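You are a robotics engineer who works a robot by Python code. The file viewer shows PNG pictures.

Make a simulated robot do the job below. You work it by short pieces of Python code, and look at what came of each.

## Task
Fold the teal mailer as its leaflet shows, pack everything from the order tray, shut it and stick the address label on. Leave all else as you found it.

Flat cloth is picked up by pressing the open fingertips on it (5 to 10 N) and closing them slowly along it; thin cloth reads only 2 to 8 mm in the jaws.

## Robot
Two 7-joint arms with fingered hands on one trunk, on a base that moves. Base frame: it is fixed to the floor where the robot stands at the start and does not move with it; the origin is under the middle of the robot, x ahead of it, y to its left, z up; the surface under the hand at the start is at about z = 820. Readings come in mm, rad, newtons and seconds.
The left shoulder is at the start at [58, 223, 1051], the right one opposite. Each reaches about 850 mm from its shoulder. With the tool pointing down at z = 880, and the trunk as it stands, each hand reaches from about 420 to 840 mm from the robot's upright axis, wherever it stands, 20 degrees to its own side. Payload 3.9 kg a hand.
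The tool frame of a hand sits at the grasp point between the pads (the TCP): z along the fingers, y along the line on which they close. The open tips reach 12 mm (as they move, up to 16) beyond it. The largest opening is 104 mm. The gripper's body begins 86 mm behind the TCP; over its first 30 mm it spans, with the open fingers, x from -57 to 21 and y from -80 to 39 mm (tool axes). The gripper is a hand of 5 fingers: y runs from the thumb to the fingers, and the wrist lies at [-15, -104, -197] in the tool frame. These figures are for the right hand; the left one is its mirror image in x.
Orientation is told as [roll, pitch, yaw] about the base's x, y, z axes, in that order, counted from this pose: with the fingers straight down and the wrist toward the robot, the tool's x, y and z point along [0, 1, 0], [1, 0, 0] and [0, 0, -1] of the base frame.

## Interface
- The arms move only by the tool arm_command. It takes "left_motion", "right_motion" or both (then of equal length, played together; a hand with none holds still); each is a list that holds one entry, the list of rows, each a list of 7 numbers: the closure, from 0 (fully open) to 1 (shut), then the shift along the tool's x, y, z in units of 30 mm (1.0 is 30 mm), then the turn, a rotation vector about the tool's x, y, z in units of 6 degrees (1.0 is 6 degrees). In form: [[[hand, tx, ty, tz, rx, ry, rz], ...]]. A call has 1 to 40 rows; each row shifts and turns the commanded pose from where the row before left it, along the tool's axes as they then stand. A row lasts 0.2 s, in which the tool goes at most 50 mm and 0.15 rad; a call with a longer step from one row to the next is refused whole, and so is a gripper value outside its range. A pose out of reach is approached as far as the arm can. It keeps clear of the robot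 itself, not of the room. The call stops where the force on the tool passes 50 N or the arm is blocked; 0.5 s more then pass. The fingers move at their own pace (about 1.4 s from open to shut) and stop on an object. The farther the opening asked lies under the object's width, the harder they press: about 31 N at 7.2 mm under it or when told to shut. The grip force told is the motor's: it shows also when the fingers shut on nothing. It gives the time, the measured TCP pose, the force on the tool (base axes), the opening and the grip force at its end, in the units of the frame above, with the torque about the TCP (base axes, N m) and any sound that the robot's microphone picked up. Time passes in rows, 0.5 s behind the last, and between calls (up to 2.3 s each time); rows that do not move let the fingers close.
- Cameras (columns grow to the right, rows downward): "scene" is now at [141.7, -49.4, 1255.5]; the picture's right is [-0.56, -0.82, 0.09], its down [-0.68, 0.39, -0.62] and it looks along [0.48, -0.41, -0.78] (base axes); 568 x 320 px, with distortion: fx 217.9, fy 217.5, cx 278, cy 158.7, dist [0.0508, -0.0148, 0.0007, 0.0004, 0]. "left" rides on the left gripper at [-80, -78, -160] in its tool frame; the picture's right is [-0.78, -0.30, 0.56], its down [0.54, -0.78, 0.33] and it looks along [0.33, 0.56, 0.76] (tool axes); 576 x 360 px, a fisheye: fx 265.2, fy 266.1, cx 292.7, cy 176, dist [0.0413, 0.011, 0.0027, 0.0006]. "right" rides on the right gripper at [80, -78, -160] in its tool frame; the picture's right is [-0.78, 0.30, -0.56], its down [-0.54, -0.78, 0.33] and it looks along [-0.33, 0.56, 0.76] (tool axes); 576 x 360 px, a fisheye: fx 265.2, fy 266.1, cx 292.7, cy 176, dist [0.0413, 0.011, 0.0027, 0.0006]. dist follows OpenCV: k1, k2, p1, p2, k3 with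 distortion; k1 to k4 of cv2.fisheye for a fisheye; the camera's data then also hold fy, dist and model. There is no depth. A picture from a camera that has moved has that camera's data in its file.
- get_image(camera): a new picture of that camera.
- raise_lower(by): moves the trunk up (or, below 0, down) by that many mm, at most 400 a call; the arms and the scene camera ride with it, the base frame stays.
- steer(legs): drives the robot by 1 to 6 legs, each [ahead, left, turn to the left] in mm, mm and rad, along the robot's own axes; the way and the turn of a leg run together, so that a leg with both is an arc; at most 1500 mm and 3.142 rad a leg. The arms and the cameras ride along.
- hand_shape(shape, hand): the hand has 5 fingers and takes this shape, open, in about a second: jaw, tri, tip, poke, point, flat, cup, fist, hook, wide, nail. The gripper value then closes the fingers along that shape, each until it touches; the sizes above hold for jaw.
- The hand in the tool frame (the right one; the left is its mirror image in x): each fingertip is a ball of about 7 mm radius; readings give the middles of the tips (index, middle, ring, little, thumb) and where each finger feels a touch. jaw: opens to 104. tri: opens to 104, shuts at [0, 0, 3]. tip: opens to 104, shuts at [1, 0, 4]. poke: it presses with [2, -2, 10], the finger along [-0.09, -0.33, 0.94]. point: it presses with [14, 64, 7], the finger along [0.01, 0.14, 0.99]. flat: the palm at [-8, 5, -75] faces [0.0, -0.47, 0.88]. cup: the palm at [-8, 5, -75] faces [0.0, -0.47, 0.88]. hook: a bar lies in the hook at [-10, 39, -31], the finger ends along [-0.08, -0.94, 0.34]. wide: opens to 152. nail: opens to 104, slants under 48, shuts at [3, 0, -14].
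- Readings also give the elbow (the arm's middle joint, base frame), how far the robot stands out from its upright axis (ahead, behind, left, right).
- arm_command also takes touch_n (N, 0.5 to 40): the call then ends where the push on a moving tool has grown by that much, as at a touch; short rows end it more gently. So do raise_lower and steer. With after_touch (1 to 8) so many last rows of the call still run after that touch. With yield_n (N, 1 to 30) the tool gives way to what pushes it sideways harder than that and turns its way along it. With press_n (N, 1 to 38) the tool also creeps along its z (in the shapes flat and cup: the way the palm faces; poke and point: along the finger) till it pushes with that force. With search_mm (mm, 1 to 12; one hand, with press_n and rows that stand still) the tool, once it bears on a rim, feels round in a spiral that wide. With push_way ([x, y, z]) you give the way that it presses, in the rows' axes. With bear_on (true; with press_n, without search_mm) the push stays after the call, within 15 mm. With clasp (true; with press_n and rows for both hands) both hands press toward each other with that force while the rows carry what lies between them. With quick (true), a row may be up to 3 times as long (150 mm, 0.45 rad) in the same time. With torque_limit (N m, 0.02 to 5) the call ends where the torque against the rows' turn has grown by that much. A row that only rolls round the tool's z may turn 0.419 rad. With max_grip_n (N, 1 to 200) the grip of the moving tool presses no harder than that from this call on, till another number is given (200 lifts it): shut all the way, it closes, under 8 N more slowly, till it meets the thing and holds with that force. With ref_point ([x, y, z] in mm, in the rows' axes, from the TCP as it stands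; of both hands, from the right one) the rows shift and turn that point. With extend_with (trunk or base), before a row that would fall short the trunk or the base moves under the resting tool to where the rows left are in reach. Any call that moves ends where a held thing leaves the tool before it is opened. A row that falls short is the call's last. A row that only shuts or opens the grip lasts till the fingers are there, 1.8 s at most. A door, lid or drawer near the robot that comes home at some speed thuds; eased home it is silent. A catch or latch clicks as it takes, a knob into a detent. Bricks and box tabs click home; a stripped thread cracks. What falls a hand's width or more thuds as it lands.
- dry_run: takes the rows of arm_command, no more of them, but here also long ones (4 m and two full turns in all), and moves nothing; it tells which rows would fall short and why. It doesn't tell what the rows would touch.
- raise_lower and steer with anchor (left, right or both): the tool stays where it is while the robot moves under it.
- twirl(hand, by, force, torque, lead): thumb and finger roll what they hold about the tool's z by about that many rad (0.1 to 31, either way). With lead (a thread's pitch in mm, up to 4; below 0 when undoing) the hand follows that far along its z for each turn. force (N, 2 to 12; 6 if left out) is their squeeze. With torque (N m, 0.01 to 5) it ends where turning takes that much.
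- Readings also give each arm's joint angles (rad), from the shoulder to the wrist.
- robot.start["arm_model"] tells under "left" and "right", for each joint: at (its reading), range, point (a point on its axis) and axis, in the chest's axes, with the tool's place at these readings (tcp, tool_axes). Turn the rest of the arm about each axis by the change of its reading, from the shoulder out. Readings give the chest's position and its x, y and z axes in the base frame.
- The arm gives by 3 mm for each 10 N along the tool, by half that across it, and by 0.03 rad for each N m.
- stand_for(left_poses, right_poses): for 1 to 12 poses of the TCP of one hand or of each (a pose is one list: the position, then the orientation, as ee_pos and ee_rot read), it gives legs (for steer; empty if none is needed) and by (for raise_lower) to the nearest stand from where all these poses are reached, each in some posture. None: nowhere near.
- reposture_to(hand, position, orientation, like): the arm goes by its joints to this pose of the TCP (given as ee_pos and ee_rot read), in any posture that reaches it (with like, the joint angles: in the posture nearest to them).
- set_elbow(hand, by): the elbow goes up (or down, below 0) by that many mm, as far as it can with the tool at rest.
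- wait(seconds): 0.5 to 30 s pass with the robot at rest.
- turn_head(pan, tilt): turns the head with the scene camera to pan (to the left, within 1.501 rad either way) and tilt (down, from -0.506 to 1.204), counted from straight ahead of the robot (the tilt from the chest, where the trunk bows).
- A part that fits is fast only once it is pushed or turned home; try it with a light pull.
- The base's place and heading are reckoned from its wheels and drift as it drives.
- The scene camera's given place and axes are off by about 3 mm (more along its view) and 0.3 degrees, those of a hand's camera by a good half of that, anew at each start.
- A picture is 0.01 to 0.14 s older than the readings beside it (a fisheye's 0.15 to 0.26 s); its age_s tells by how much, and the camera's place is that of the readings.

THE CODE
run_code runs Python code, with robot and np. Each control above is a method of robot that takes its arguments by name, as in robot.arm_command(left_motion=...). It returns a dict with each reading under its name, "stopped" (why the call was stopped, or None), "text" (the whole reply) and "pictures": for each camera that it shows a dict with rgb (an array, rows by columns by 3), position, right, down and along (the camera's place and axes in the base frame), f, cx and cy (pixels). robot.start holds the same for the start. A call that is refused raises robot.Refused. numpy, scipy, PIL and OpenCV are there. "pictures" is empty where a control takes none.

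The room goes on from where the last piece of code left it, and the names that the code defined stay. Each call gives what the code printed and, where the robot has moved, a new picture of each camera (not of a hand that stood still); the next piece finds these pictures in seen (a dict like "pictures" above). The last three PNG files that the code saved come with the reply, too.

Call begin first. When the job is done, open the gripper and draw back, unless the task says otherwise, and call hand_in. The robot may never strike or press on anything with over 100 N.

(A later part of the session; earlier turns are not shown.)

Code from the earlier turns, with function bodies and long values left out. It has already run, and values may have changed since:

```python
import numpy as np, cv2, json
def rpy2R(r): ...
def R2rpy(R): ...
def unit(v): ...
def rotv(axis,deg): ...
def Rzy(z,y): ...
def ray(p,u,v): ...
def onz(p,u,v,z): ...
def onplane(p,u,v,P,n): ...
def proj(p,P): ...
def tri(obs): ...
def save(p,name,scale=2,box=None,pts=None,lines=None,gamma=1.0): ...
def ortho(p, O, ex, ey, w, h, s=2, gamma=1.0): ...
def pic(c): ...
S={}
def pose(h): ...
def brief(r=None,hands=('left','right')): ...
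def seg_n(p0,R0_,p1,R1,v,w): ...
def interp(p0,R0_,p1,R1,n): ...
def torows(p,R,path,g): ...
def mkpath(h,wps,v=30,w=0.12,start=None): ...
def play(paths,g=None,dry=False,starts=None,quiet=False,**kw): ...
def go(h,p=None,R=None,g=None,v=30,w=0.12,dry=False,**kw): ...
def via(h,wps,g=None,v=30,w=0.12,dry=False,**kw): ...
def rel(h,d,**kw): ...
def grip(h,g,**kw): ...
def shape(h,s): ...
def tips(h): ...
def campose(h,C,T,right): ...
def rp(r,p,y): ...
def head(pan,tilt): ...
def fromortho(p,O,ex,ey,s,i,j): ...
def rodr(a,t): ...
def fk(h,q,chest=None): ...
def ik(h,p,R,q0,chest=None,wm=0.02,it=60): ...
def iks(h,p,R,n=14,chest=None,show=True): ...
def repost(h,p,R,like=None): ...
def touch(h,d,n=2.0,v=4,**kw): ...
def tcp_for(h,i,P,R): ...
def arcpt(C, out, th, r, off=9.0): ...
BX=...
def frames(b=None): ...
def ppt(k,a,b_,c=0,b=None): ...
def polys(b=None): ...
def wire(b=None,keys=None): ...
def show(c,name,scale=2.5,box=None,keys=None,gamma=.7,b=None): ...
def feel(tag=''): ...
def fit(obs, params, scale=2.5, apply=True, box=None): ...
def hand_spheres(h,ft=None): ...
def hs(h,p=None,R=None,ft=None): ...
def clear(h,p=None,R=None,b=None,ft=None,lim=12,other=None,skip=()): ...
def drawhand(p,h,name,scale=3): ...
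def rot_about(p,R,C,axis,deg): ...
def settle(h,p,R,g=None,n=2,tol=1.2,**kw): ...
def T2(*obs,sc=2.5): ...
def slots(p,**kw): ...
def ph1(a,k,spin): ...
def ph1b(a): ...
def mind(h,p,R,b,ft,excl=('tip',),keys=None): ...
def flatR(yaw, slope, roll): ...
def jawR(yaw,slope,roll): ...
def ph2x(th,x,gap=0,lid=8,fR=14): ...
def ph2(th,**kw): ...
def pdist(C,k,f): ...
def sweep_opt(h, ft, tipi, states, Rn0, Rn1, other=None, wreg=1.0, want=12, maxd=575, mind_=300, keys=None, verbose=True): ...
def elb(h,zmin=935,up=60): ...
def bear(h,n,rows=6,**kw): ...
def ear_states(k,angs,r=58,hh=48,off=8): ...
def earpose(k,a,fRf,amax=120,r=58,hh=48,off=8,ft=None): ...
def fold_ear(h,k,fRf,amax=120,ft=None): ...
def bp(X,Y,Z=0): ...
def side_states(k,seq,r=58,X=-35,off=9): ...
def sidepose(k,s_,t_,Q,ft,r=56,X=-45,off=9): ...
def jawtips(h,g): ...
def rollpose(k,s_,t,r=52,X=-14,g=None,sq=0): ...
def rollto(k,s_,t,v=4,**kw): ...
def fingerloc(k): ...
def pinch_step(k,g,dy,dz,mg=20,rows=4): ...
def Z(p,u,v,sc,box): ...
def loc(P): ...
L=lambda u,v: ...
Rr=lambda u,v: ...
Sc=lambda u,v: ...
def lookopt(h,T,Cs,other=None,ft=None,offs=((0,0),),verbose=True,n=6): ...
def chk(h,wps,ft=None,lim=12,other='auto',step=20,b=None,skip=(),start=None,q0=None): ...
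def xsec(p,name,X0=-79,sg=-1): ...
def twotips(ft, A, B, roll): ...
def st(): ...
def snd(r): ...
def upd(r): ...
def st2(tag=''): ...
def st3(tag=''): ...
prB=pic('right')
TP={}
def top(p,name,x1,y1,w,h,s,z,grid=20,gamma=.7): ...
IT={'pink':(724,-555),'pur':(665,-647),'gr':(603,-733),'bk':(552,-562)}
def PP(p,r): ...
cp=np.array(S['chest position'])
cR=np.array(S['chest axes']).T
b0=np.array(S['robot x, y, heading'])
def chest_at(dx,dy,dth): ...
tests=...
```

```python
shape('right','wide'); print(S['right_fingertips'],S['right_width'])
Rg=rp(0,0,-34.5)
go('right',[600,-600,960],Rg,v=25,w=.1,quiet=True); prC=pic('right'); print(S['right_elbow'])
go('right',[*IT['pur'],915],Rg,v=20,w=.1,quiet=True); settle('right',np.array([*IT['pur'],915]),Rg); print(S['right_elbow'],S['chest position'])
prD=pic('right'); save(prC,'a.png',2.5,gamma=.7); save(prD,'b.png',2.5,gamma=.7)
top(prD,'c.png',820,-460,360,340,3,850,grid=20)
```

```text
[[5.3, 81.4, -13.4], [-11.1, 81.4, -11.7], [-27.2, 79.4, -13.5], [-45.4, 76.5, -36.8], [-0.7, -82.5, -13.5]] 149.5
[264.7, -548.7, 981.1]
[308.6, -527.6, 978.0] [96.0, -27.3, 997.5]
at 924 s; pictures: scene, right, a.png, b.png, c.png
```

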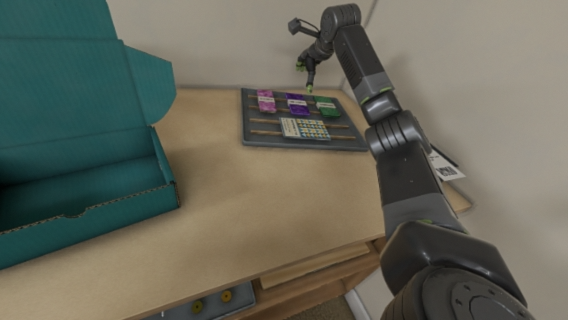

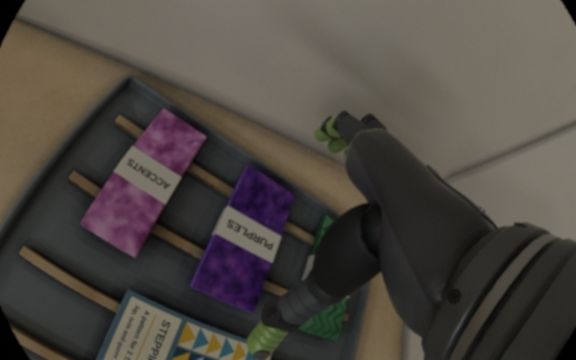

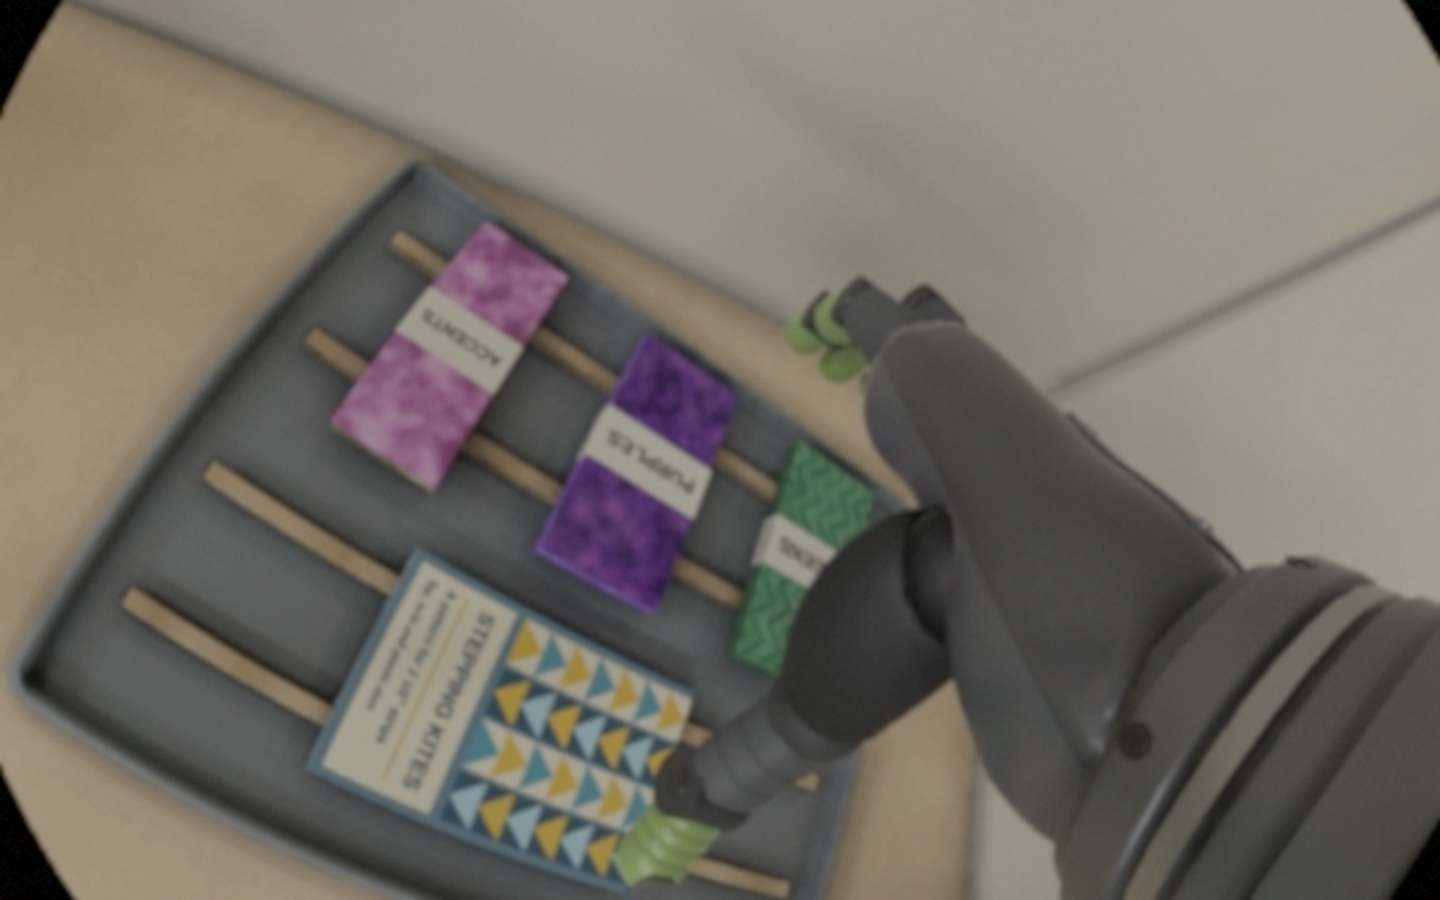

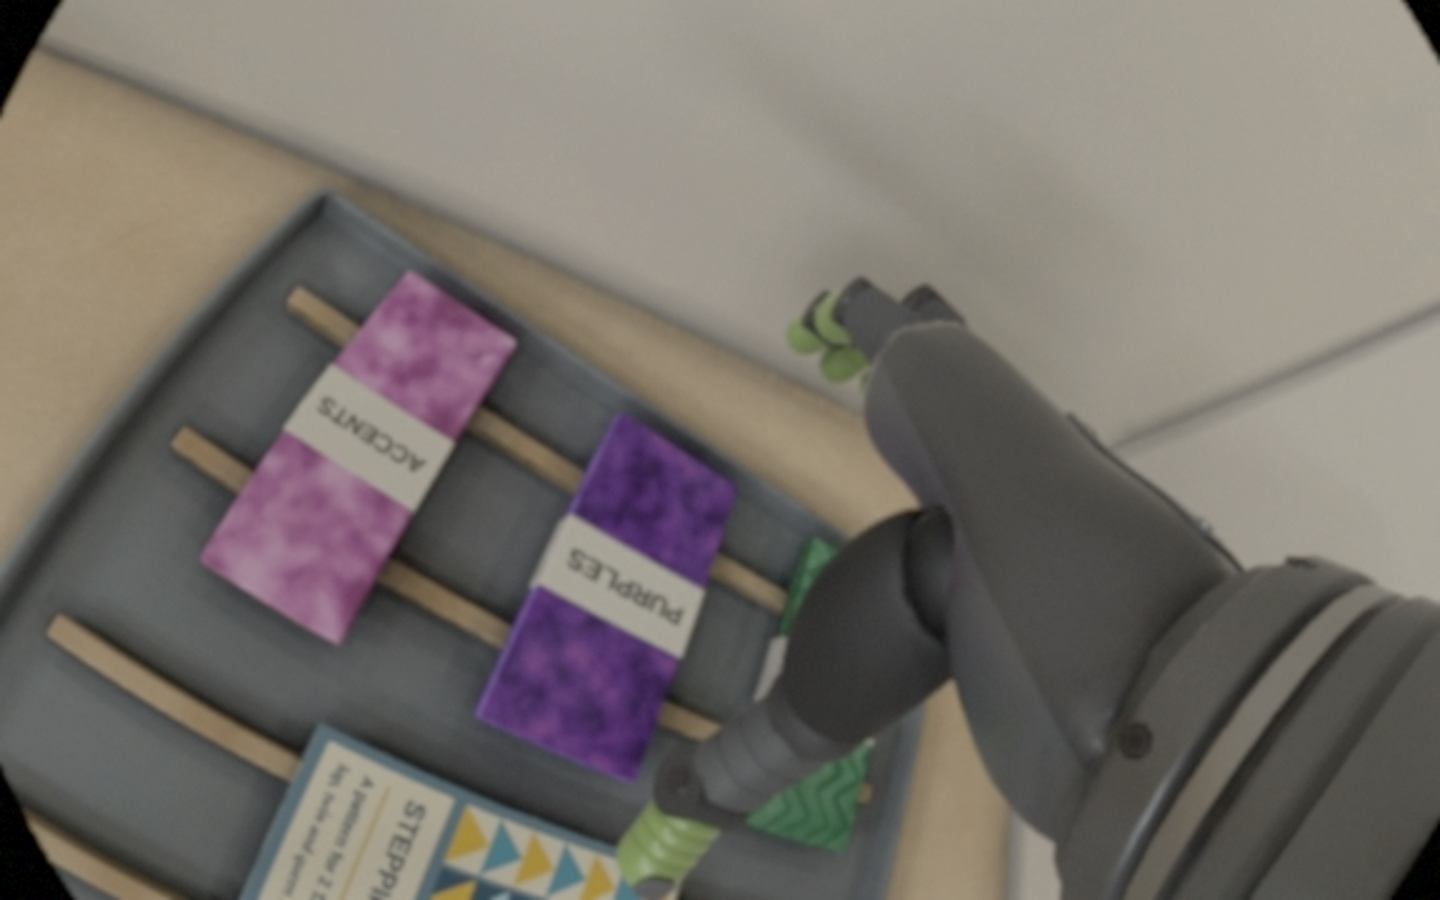

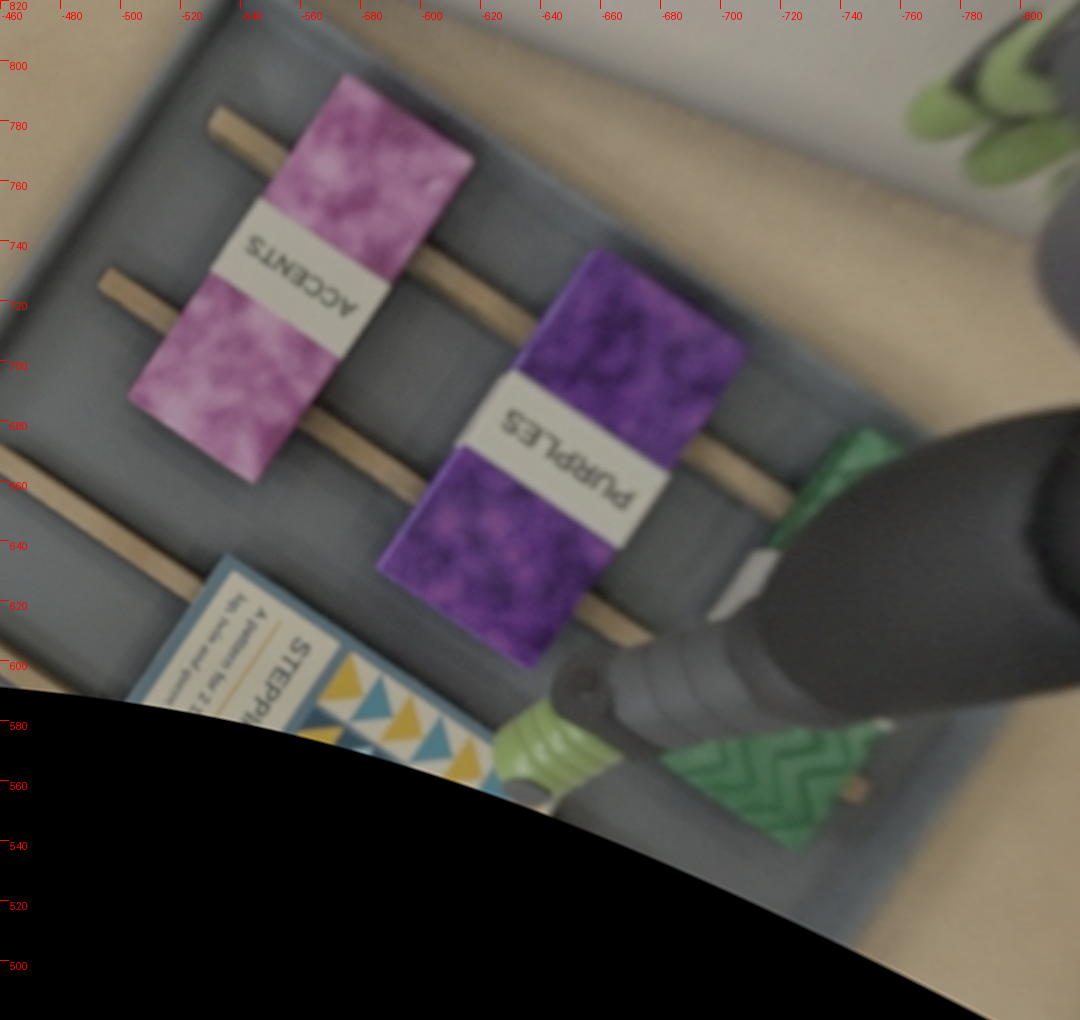

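```python
obs={'pinkFL':((323,398),(333,423),(202,558)),'pinkFR':((408,415),(436,486),(339,642)),'pinkBL':((376,233),(488,222),(410,269)),'pinkBR':((446,255),(569,277),(517,343)),
'purFL':((490,443),(540,549),(481,716)),'purFR':((582,461),(657,610),(636,780)),'purBL':((513,282),(651,336),(624,413)),'purBR':((591,304),(738,393),(738,488)),
'grBL':((644,330),(803,441),(815,537)),'grFR':((719,493),None,(846,852)),'grBR':((710,350),(875,492),None),'grFL':((647,482),(738,656),None),
'bkBL':((411,462),(418,547),(321,723)),'bkFL':((386,628),(307,770),None),'bkBR':((630,507),(694,692),None),'bkFR':((632,656),(625,888),None),
'rail2L':((245,453),(209,470),(53,623)),'rail3L':((280,345),(310,337),(177,436)),'rail4L':((312,261),(395,239),(293,294)),'trayBL':((305,203),(417,161),(326,188))}
for k,o in obs.items():
    X,e=tri([Z(p,*a,2.5,(0,0)) for p,a in zip((prB,prC,prD),o) if a]); TP[k]=X; print(k,X.round(1),np.round(e,1))
for k in ('pink','pur','gr','bk'):
    C=np.array([TP[k+c] for c in('FL','FR','BL','BR')]); L=(C[2]+C[3]-C[0]-C[1])/2; W=(C[1]+C[3]-C[0]-C[2])/2
    print(k,C.mean(0).round(1),'L',np.linalg.norm(L).round(1),'W',np.linalg.norm(W).round(1),'yaw',np.degrees(np.arctan2(L[1],L[0])).round(1))
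```

```text
pinkFL [ 688.6 -502.4  840. ] [2.2 0.9 1.5]
pinkFR [ 659.3 -545.   845.6] [0.9 0.6 0.6]
pinkBL [ 794.7 -575.4  850.1] [1.6 1.1 0.9]
pinkBR [ 763.5 -615.8  854.6] [0.8 1.2 0.5]
purFL [ 629.6 -590.2  838.7] [1.1 1.  0.5]
purFR [ 595.6 -641.   844.4] [0.8 0.6 0.5]
purBL [ 739.  -664.   845.1] [0.8 0.6 0.3]
purBR [ 700.2 -703.7  860.4] [2.6 1.7 0.9]
grBL [ 679.1 -758.9  841.5] [1.8 1.8 1.4]
grFR [ 534.7 -728.2  849.3] [0.5 0.5]
grBR [ 645.9 -814.1  842. ] [2. 2.]
grFL [ 566.4 -687.7  835.1] [0.3 0.3]
bkBL [ 634.3 -536.3  839.2] [1.7 0.9 0.8]
bkFL [ 552.2 -480.2  844.9] [0.6 0.6]
bkBR [ 554.5 -650.9  849.4] [1.5 1.5]
bkFR [ 474.1 -600.6  841. ] [0.7 0.7]
rail2L [ 670.9 -450.2  835.2] [1.3 1.3 1.2]
rail3L [ 732.  -491.6  834.8] [1.3 1.1 1. ]
rail4L [ 789.  -530.5  835.8] [0.9 1.5 1. ]
trayBL [ 839.6 -539.6  838.4] [1.4 1.4 1.2]
pink [ 726.5 -559.7  847.6] L 127.7 W 51.6 yaw -34.3
pur [ 666.1 -649.7  847.1] L 127.4 W 59.0 yaw -32.5
gr [ 606.5 -747.2  842. ] L 136.8 W 58.3 yaw -35.1
bk [ 553.8 -567.   843.6] L 97.1 W 141.6 yaw -33.2
at 924 s; pictures: none, as the robot has not moved
```

```python
for g in (0.16,0.06):
    grip('right',g,quiet=True,max_grip_n=12); feel(); print(g,S['right_width'],S['right_fingertips'])
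```

```text
L [0.02, 0.22, -0.08] [] R [-0.22, -0.5, -0.01] []
0.16 127.8 [[6.2, 70.2, -4.2], [-11.5, 70.6, -2.3], [-27.2, 71.8, -6.9], [-42.9, 68.1, -26.9], [0.3, -70.9, -6.0]]
 L [0.12, -0.17, -0.18] [] R [0.15, 0.03, 0.12] []
0.06 143.0 [[5.8, 77.4, -10.4], [-10.7, 77.8, -9.0], [-25.8, 78.7, -13.0], [-44.6, 74.6, -34.4], [0.2, -78.6, -11.3]]
at 928 s; pictures: scene, right
```

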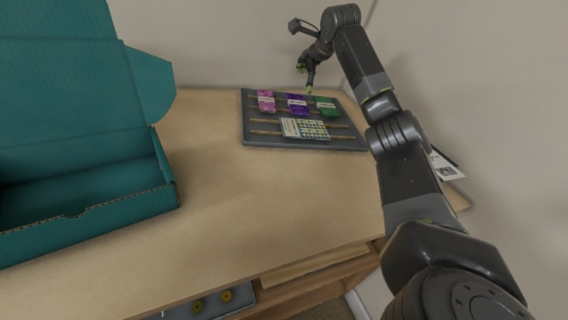

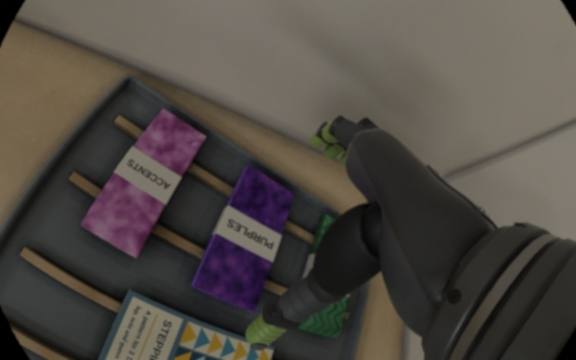

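```python
IT.update(pur=(667.5,-649.5),pink=(727.3,-560.3))
def down_on(c,yaw,z,xoff=5,pit=-1):
    Rg=rp(0,pit,yaw); p=np.array([*c,z])+Rg[:,0]*xoff
    go('right',p+[0,0,28],Rg,v=12,w=.08,quiet=True); settle('right',p+[0,0,28],Rg)
    r=go('right',p,Rg,v=4,touch_n=3,quiet=True); print('stopped',r['stopped']); feel(); print(pose('right')[0],p.round(1),S['right_elbow'])
    return p,Rg
pg,Rg=down_on(IT['pur'],-34,836.5)
pr=pic('right'); save(pr,'a.png',2.5,gamma=.6); ps=pic('scene'); save(ps,'b.png',8,box=(235,60,375,160),gamma=.7)
```

```text
stopped None
 L [0.54, -0.12, -0.05] [] R [-0.16, -0.5, 0.28] []
[ 669.7 -644.   836.3] [ 670.3 -645.4  836.5] [286.2, -533.3, 940.9]
at 932 s; pictures: scene, right, a.png, b.png
```

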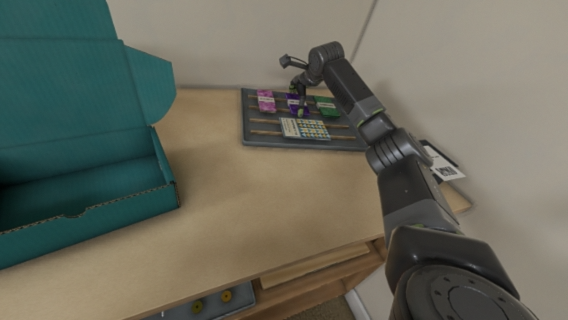

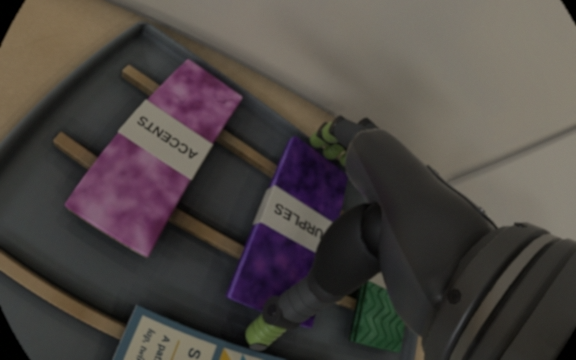

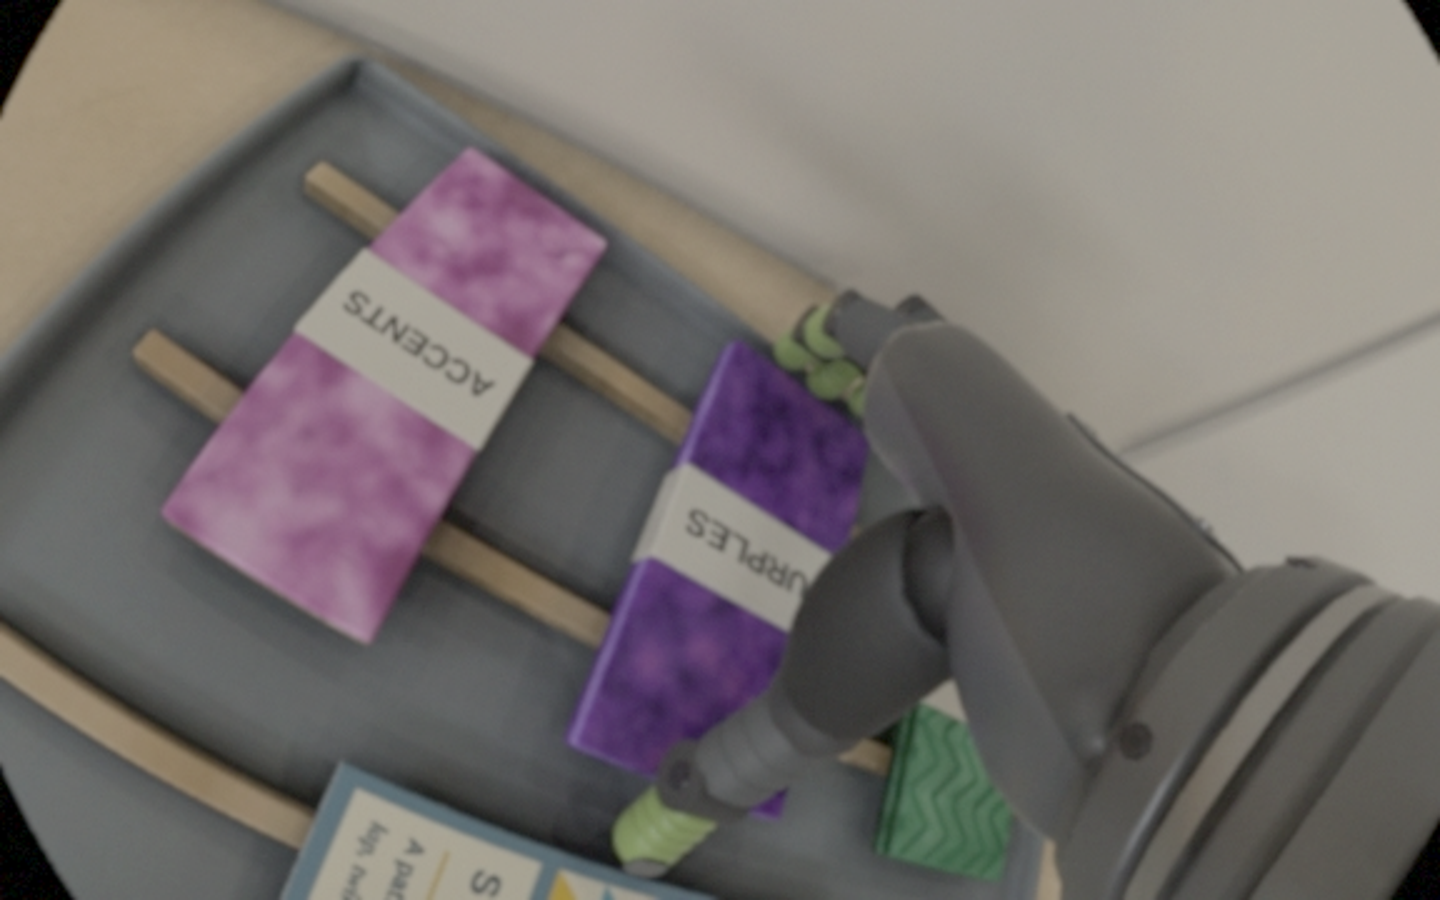

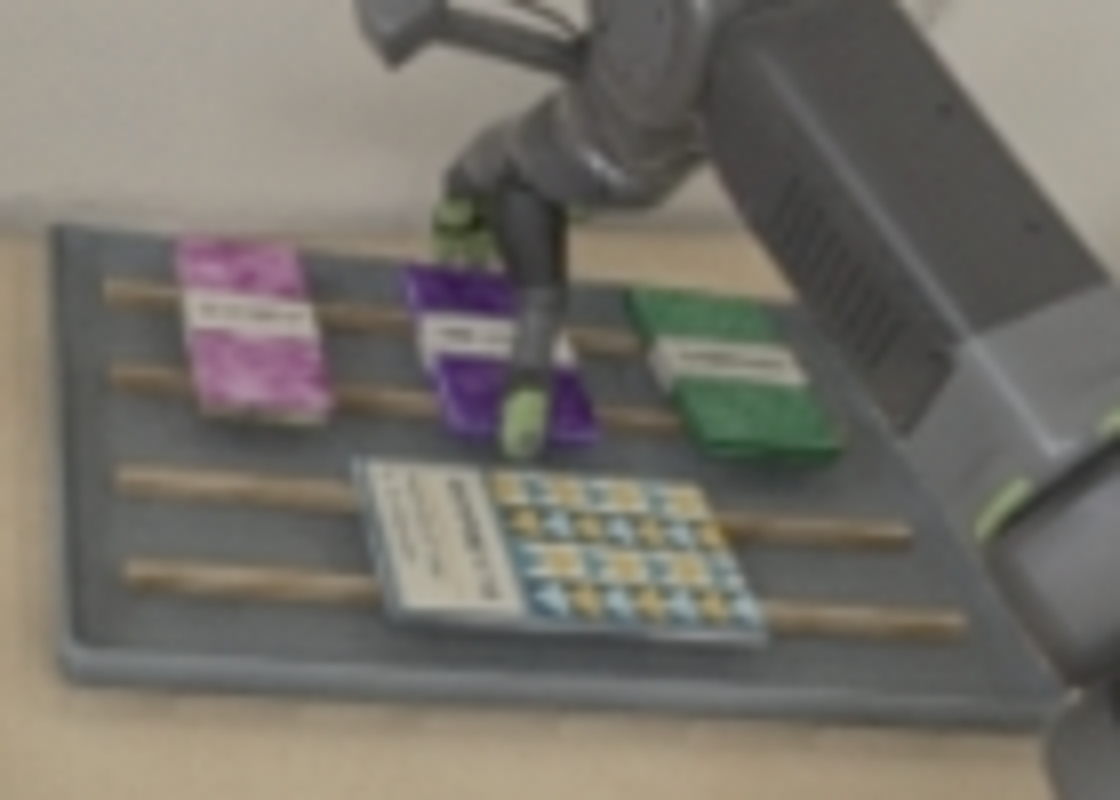

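```python
prE=pr
for k,a,b_ in [('pinkFL',(202,558),(163,513)),('pinkFR',(339,642),(369,641)),('pinkBL',(410,269),(470,147)),('pinkBR',(517,343),(608,242)),('purBL',(626,413),(739,341)),('purFL',(483,716),(580,743)),('purFR',(636,780),(783,816)),('bkBL',(321,723),(342,762)),('rail3L',(177,436),(142,342))]:
    X,e=tri([Z(prD,*a,2.5,(0,0)),Z(prE,*b_,2.5,(0,0)),Z(prB,*obs[k][0],2.5,(0,0))]); print(k,X.round(1),np.round(e,1))
print(tips('right').round(1))
```

```text
pinkFL [ 688.8 -502.5  840.5] [1.3 1.2 2.4]
pinkFR [ 659.6 -545.4  845.3] [0.5 0.3 0.8]
pinkBL [ 794.5 -575.4  849.9] [1.2 0.9 1.3]
pinkBR [ 764.6 -616.7  852.5] [0.4 1.2 0.9]
purBL [ 741.1 -666.6  841.6] [0.5 1.1 0.7]
purFL [ 629.5 -591.6  837.1] [0.8 0.8 0.3]
purFR [ 595.6 -642.1  843.5] [1.1 1.2 0.4]
bkBL [ 634.5 -536.7  838.3] [1.  0.7 1.6]
rail3L [ 732.2 -492.1  834.7] [0.8 0.3 1.2]
[[ 736.7 -682.9  847.8]
 [ 727.7 -696.7  846.5]
 [ 719.9 -709.6  850.6]
 [ 705.7 -722.6  872. ]
 [ 604.9 -599.3  846.4]]
at 932 s; pictures: none, as the robot has not moved
```

```python
r=touch('right',[0,0,-2],n=3,v=2,quiet=True)
play({'right':[pose('right')]*4},g={'right':0.3},max_grip_n=10,quiet=True); feel(); print(S['right_width'],S['right_grasp_force'],S['right_touch'])
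r=rel('right',[0,0,40],v=6,quiet=True); print(r['stopped']); feel(); print(S['right_width'],S['right_grasp_force'])
pr=pic('right'); save(pr,'a.png',2.5,gamma=.6); ps=pic('scene'); save(ps,'b.png',8,box=(235,50,375,150),gamma=.7)
```

```text
L [0.08, -0.01, -0.21] [] R [-0.44, 0.67, 3.0] [0, 1, 2, 4]
129.2 10.1 [[6.4, 67.4, -7.4], [-11.5, 68.3, -3.6], [-27.3, 67.6, -8.4], None, [-0.7, -66.7, -10.2]]
None
 L [0.18, -0.04, 0.47] [] R [-0.16, -0.27, -0.22] [0, 1, 2, 4]
128.7 10.2
at 938 s; pictures: scene, right, a.png, b.png
```

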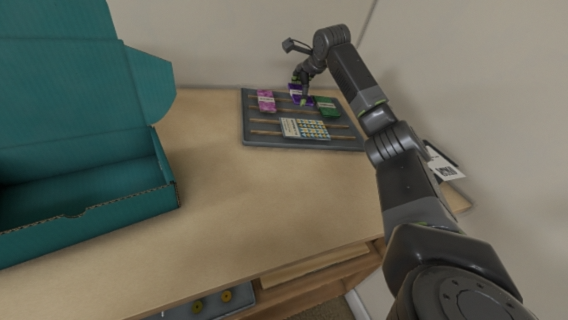

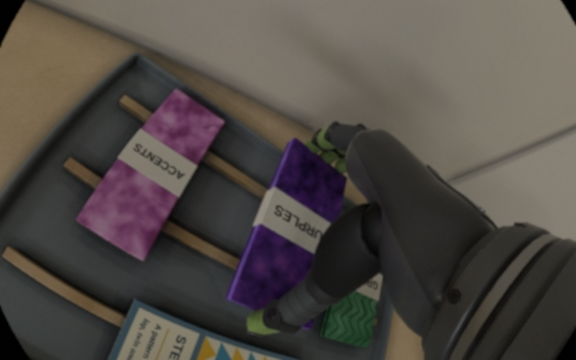

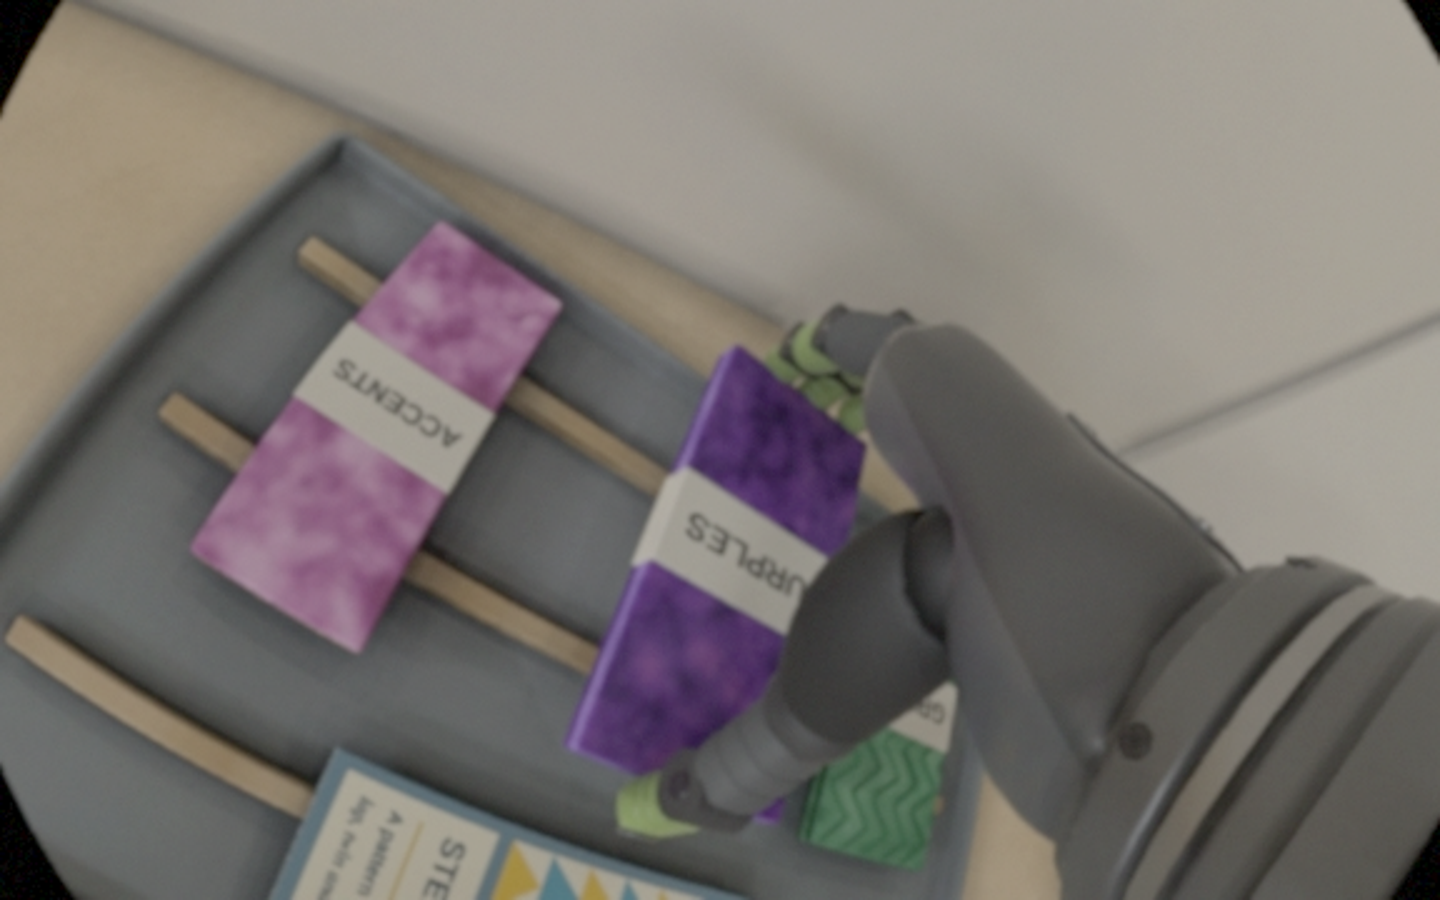

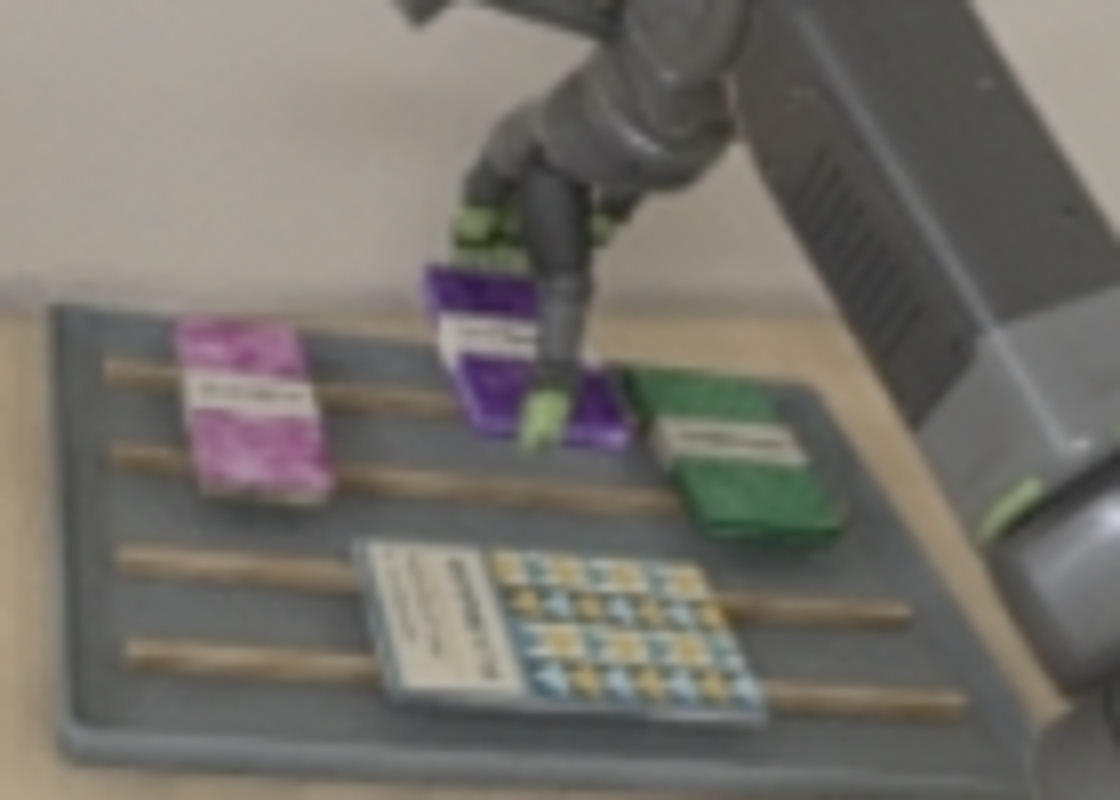

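```python
Rb=rp(0,0,90+BX['yaw'])
def carry_in(X,z=130):
    p0,R0_=pose('right')
    wps=[(np.array([p0[0]-20,p0[1]+20,930]),R0_),([560,-400,960],rp(0,0,5)),(bp(-35,-170,140),rp(0,0,60)),(bp(-15,-30,z),Rb),(bp(X,0,z-25),Rb)]
    return wps
wps=carry_in(10); chk('right',wps,lim=20)
```

```text
n 38 ik worst 0.0 margin 0.50 elbow zmin 963 end elbow [ 433. -379. 1015.]
at 938 s; pictures: none, as the robot has not moved
```

```python
r=via('right',wps,v=22,w=.1,quiet=True); print(r['stopped']); head(-0.15,0.35); feel(); print(S['right_width'],S['right_grasp_force'],S['right_elbow'])
pr=show('right','a.png',2.5); ps=show('scene','b.png',2.5); pl=show('left','c.png',2.5)
```

```text
None
 L [0.23, -0.22, 0.05] [] R [-0.02, -0.04, -0.56] [0, 1, 2, 4]
127.8 9.7 [443.0, -350.5, 955.9]
at 948 s; pictures: scene, right, a.png, b.png, c.png
```

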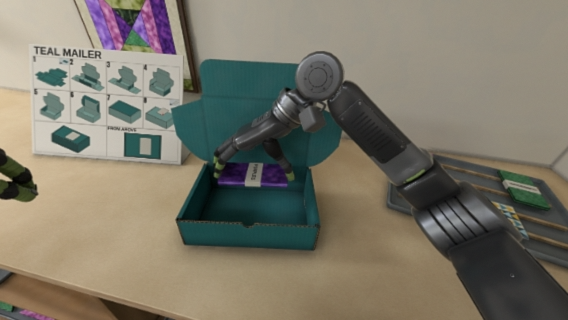

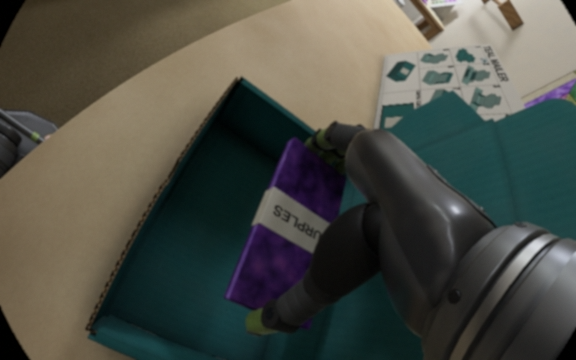

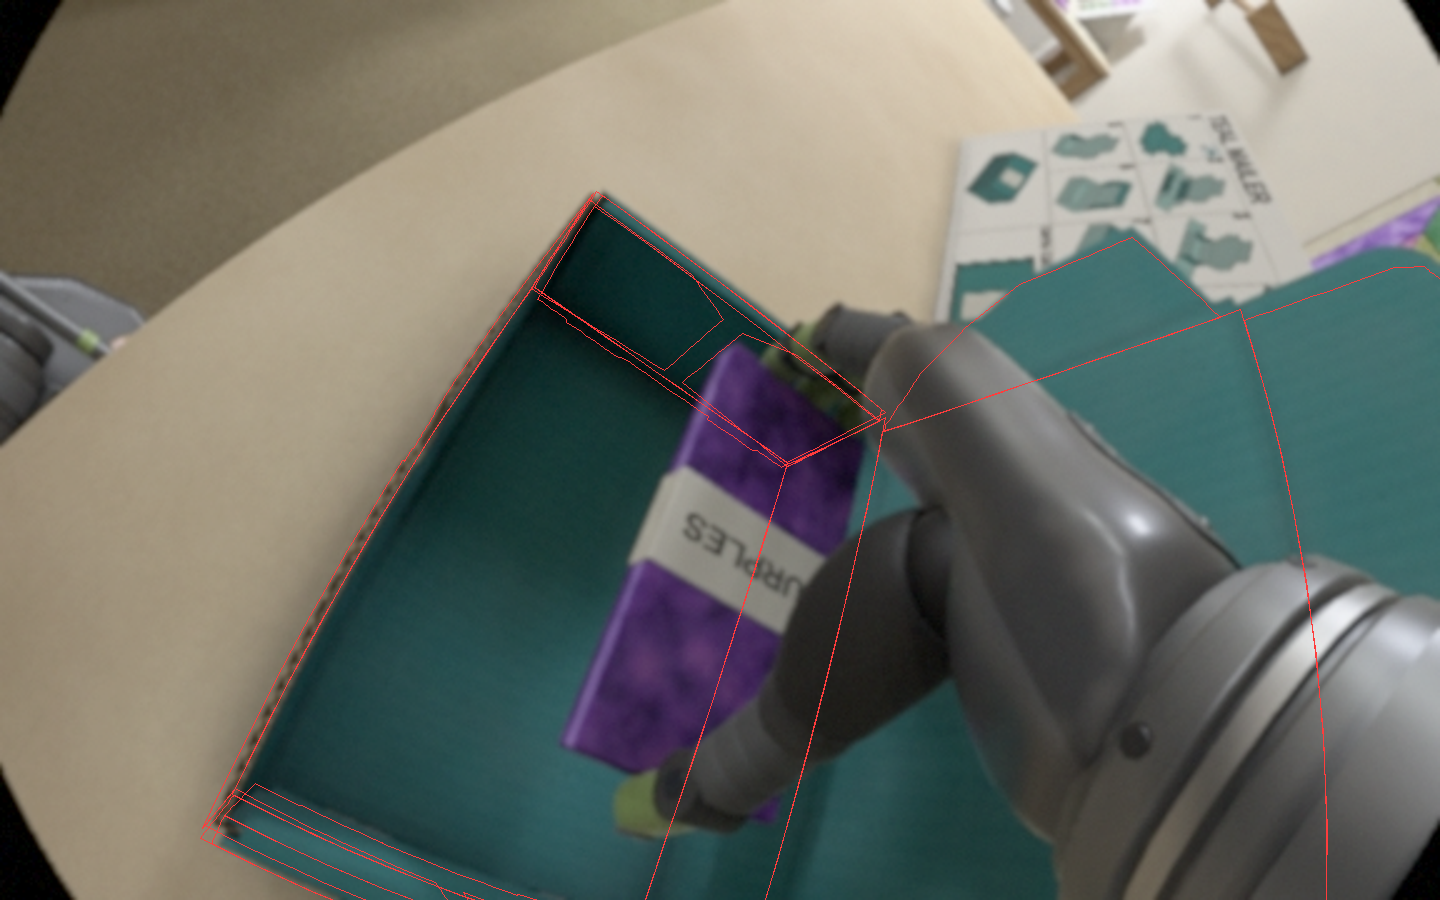

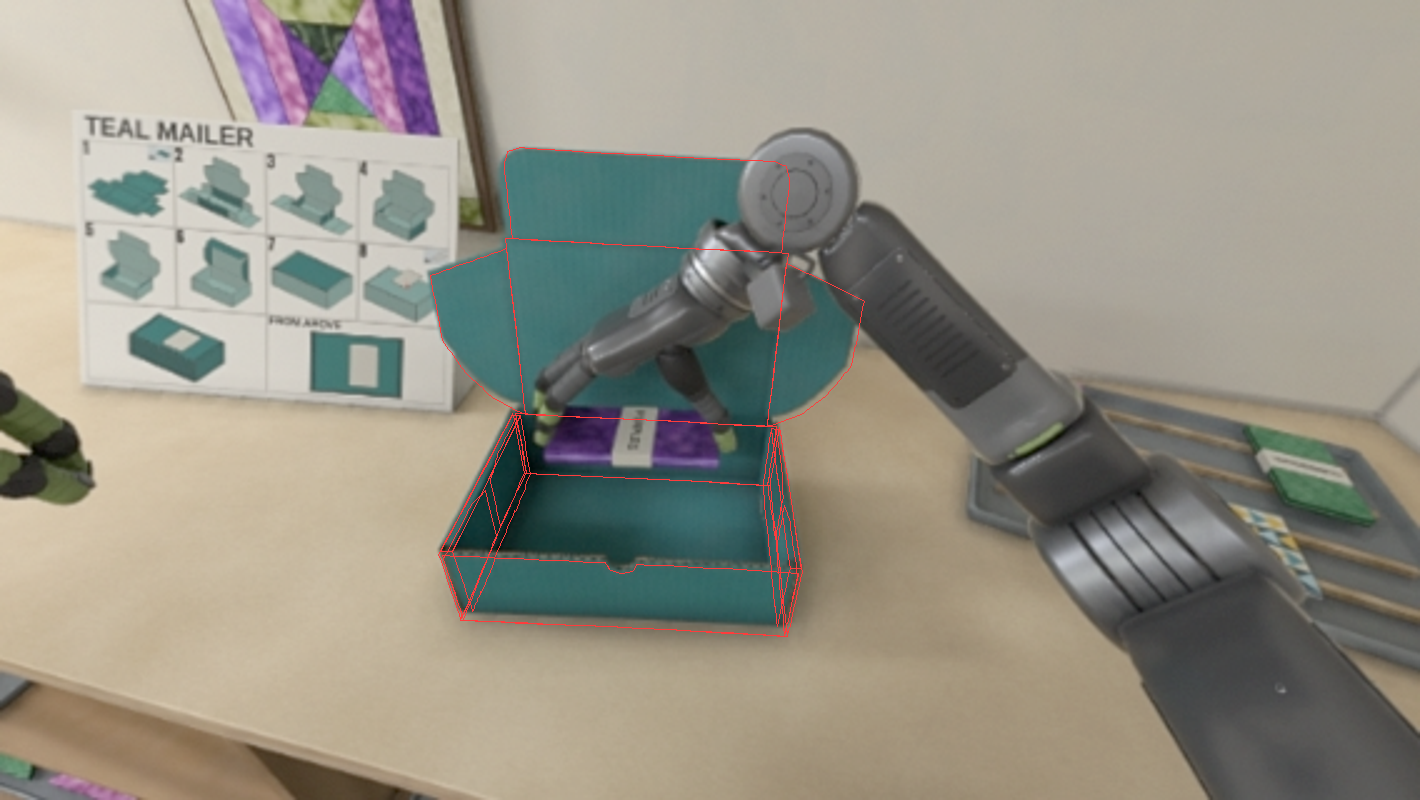

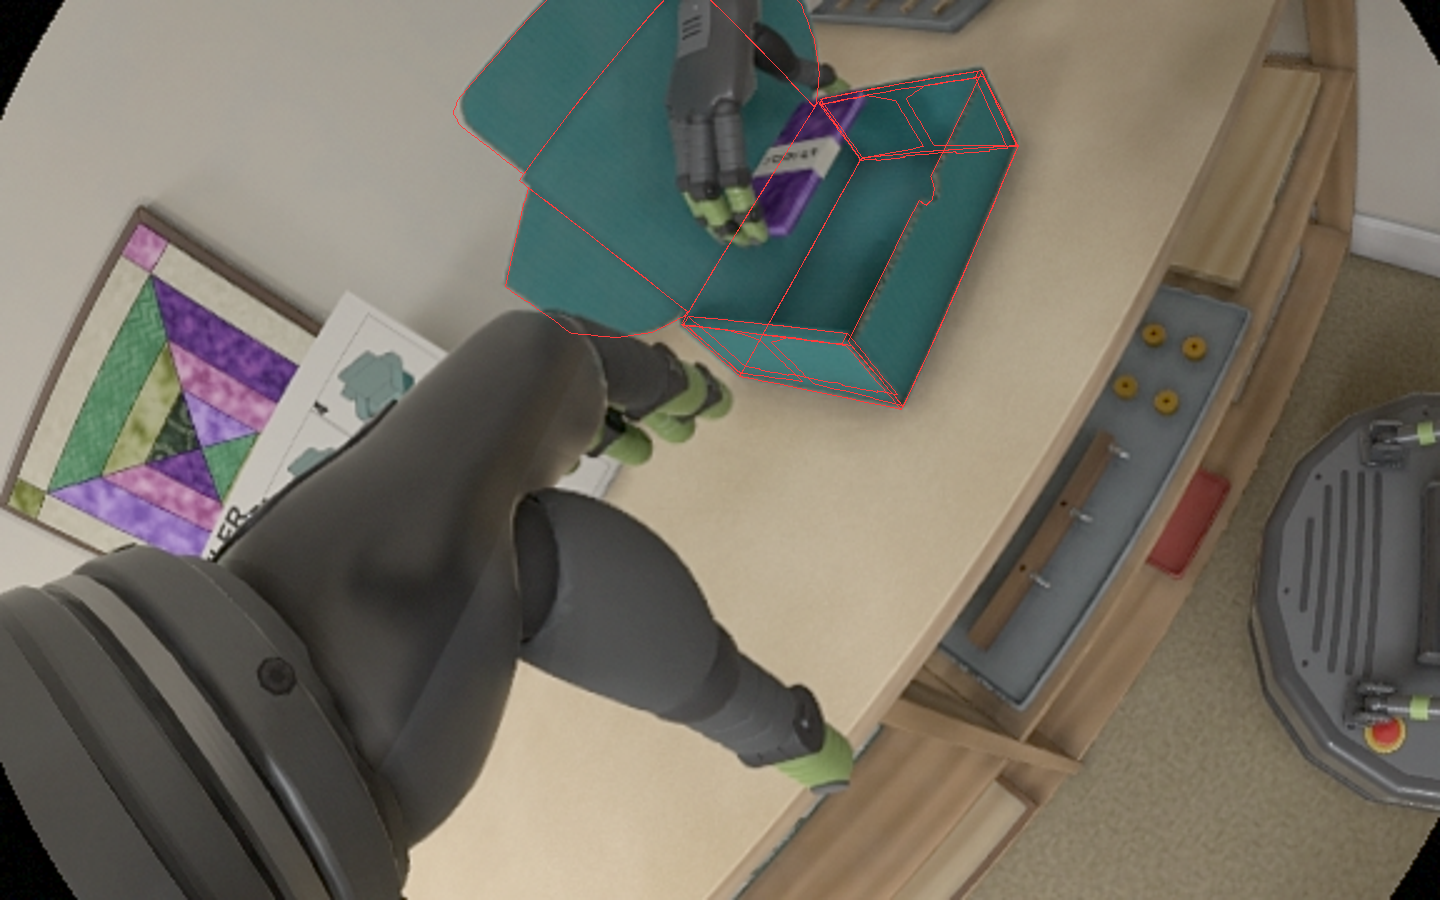

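```python
def put(X,Y,zexp,R=None,gopen=0.05,out=True):
    R=Rb if R is None else R
    elb('right',zmin=1010,up=70)
    p=bp(X,Y,zexp+18)
    r=go('right',bp(X,Y,100),R,v=12,quiet=True); settle('right',bp(X,Y,100),R)
    r=go('right',p,R,v=6,touch_n=2.5,quiet=True); print('1',r['stopped'],loc(pose('right')[0]),S['right_elbow'])
    if r['stopped']: return False
    r=touch('right',[0,0,-26],n=2.5,v=2,quiet=True); feel(); print('2',bool(r['stopped']),loc(pose('right')[0]),S['right_elbow'])
    return True
ok=put(16,0,4)
pr=pic('right'); save(pr,'a.png',2.5,gamma=.55); pl=pic('left'); save(pl,'b.png',5,box=(240,0,440,180),gamma=.55)
```

```text
elbow raised [430.0, -379.8, 1019.7]
1 None [15.5 -2.4 23.2] [429.5, -392.9, 980.0]
 L [0.27, -0.1, 0.15] [] R [-0.33, 0.0, 0.23] [0, 1, 2, 4]
2 True [15.9 -1.3  7.5] [426.5, -393.2, 971.0]
at 956 s; pictures: scene, right, a.png, b.png
```

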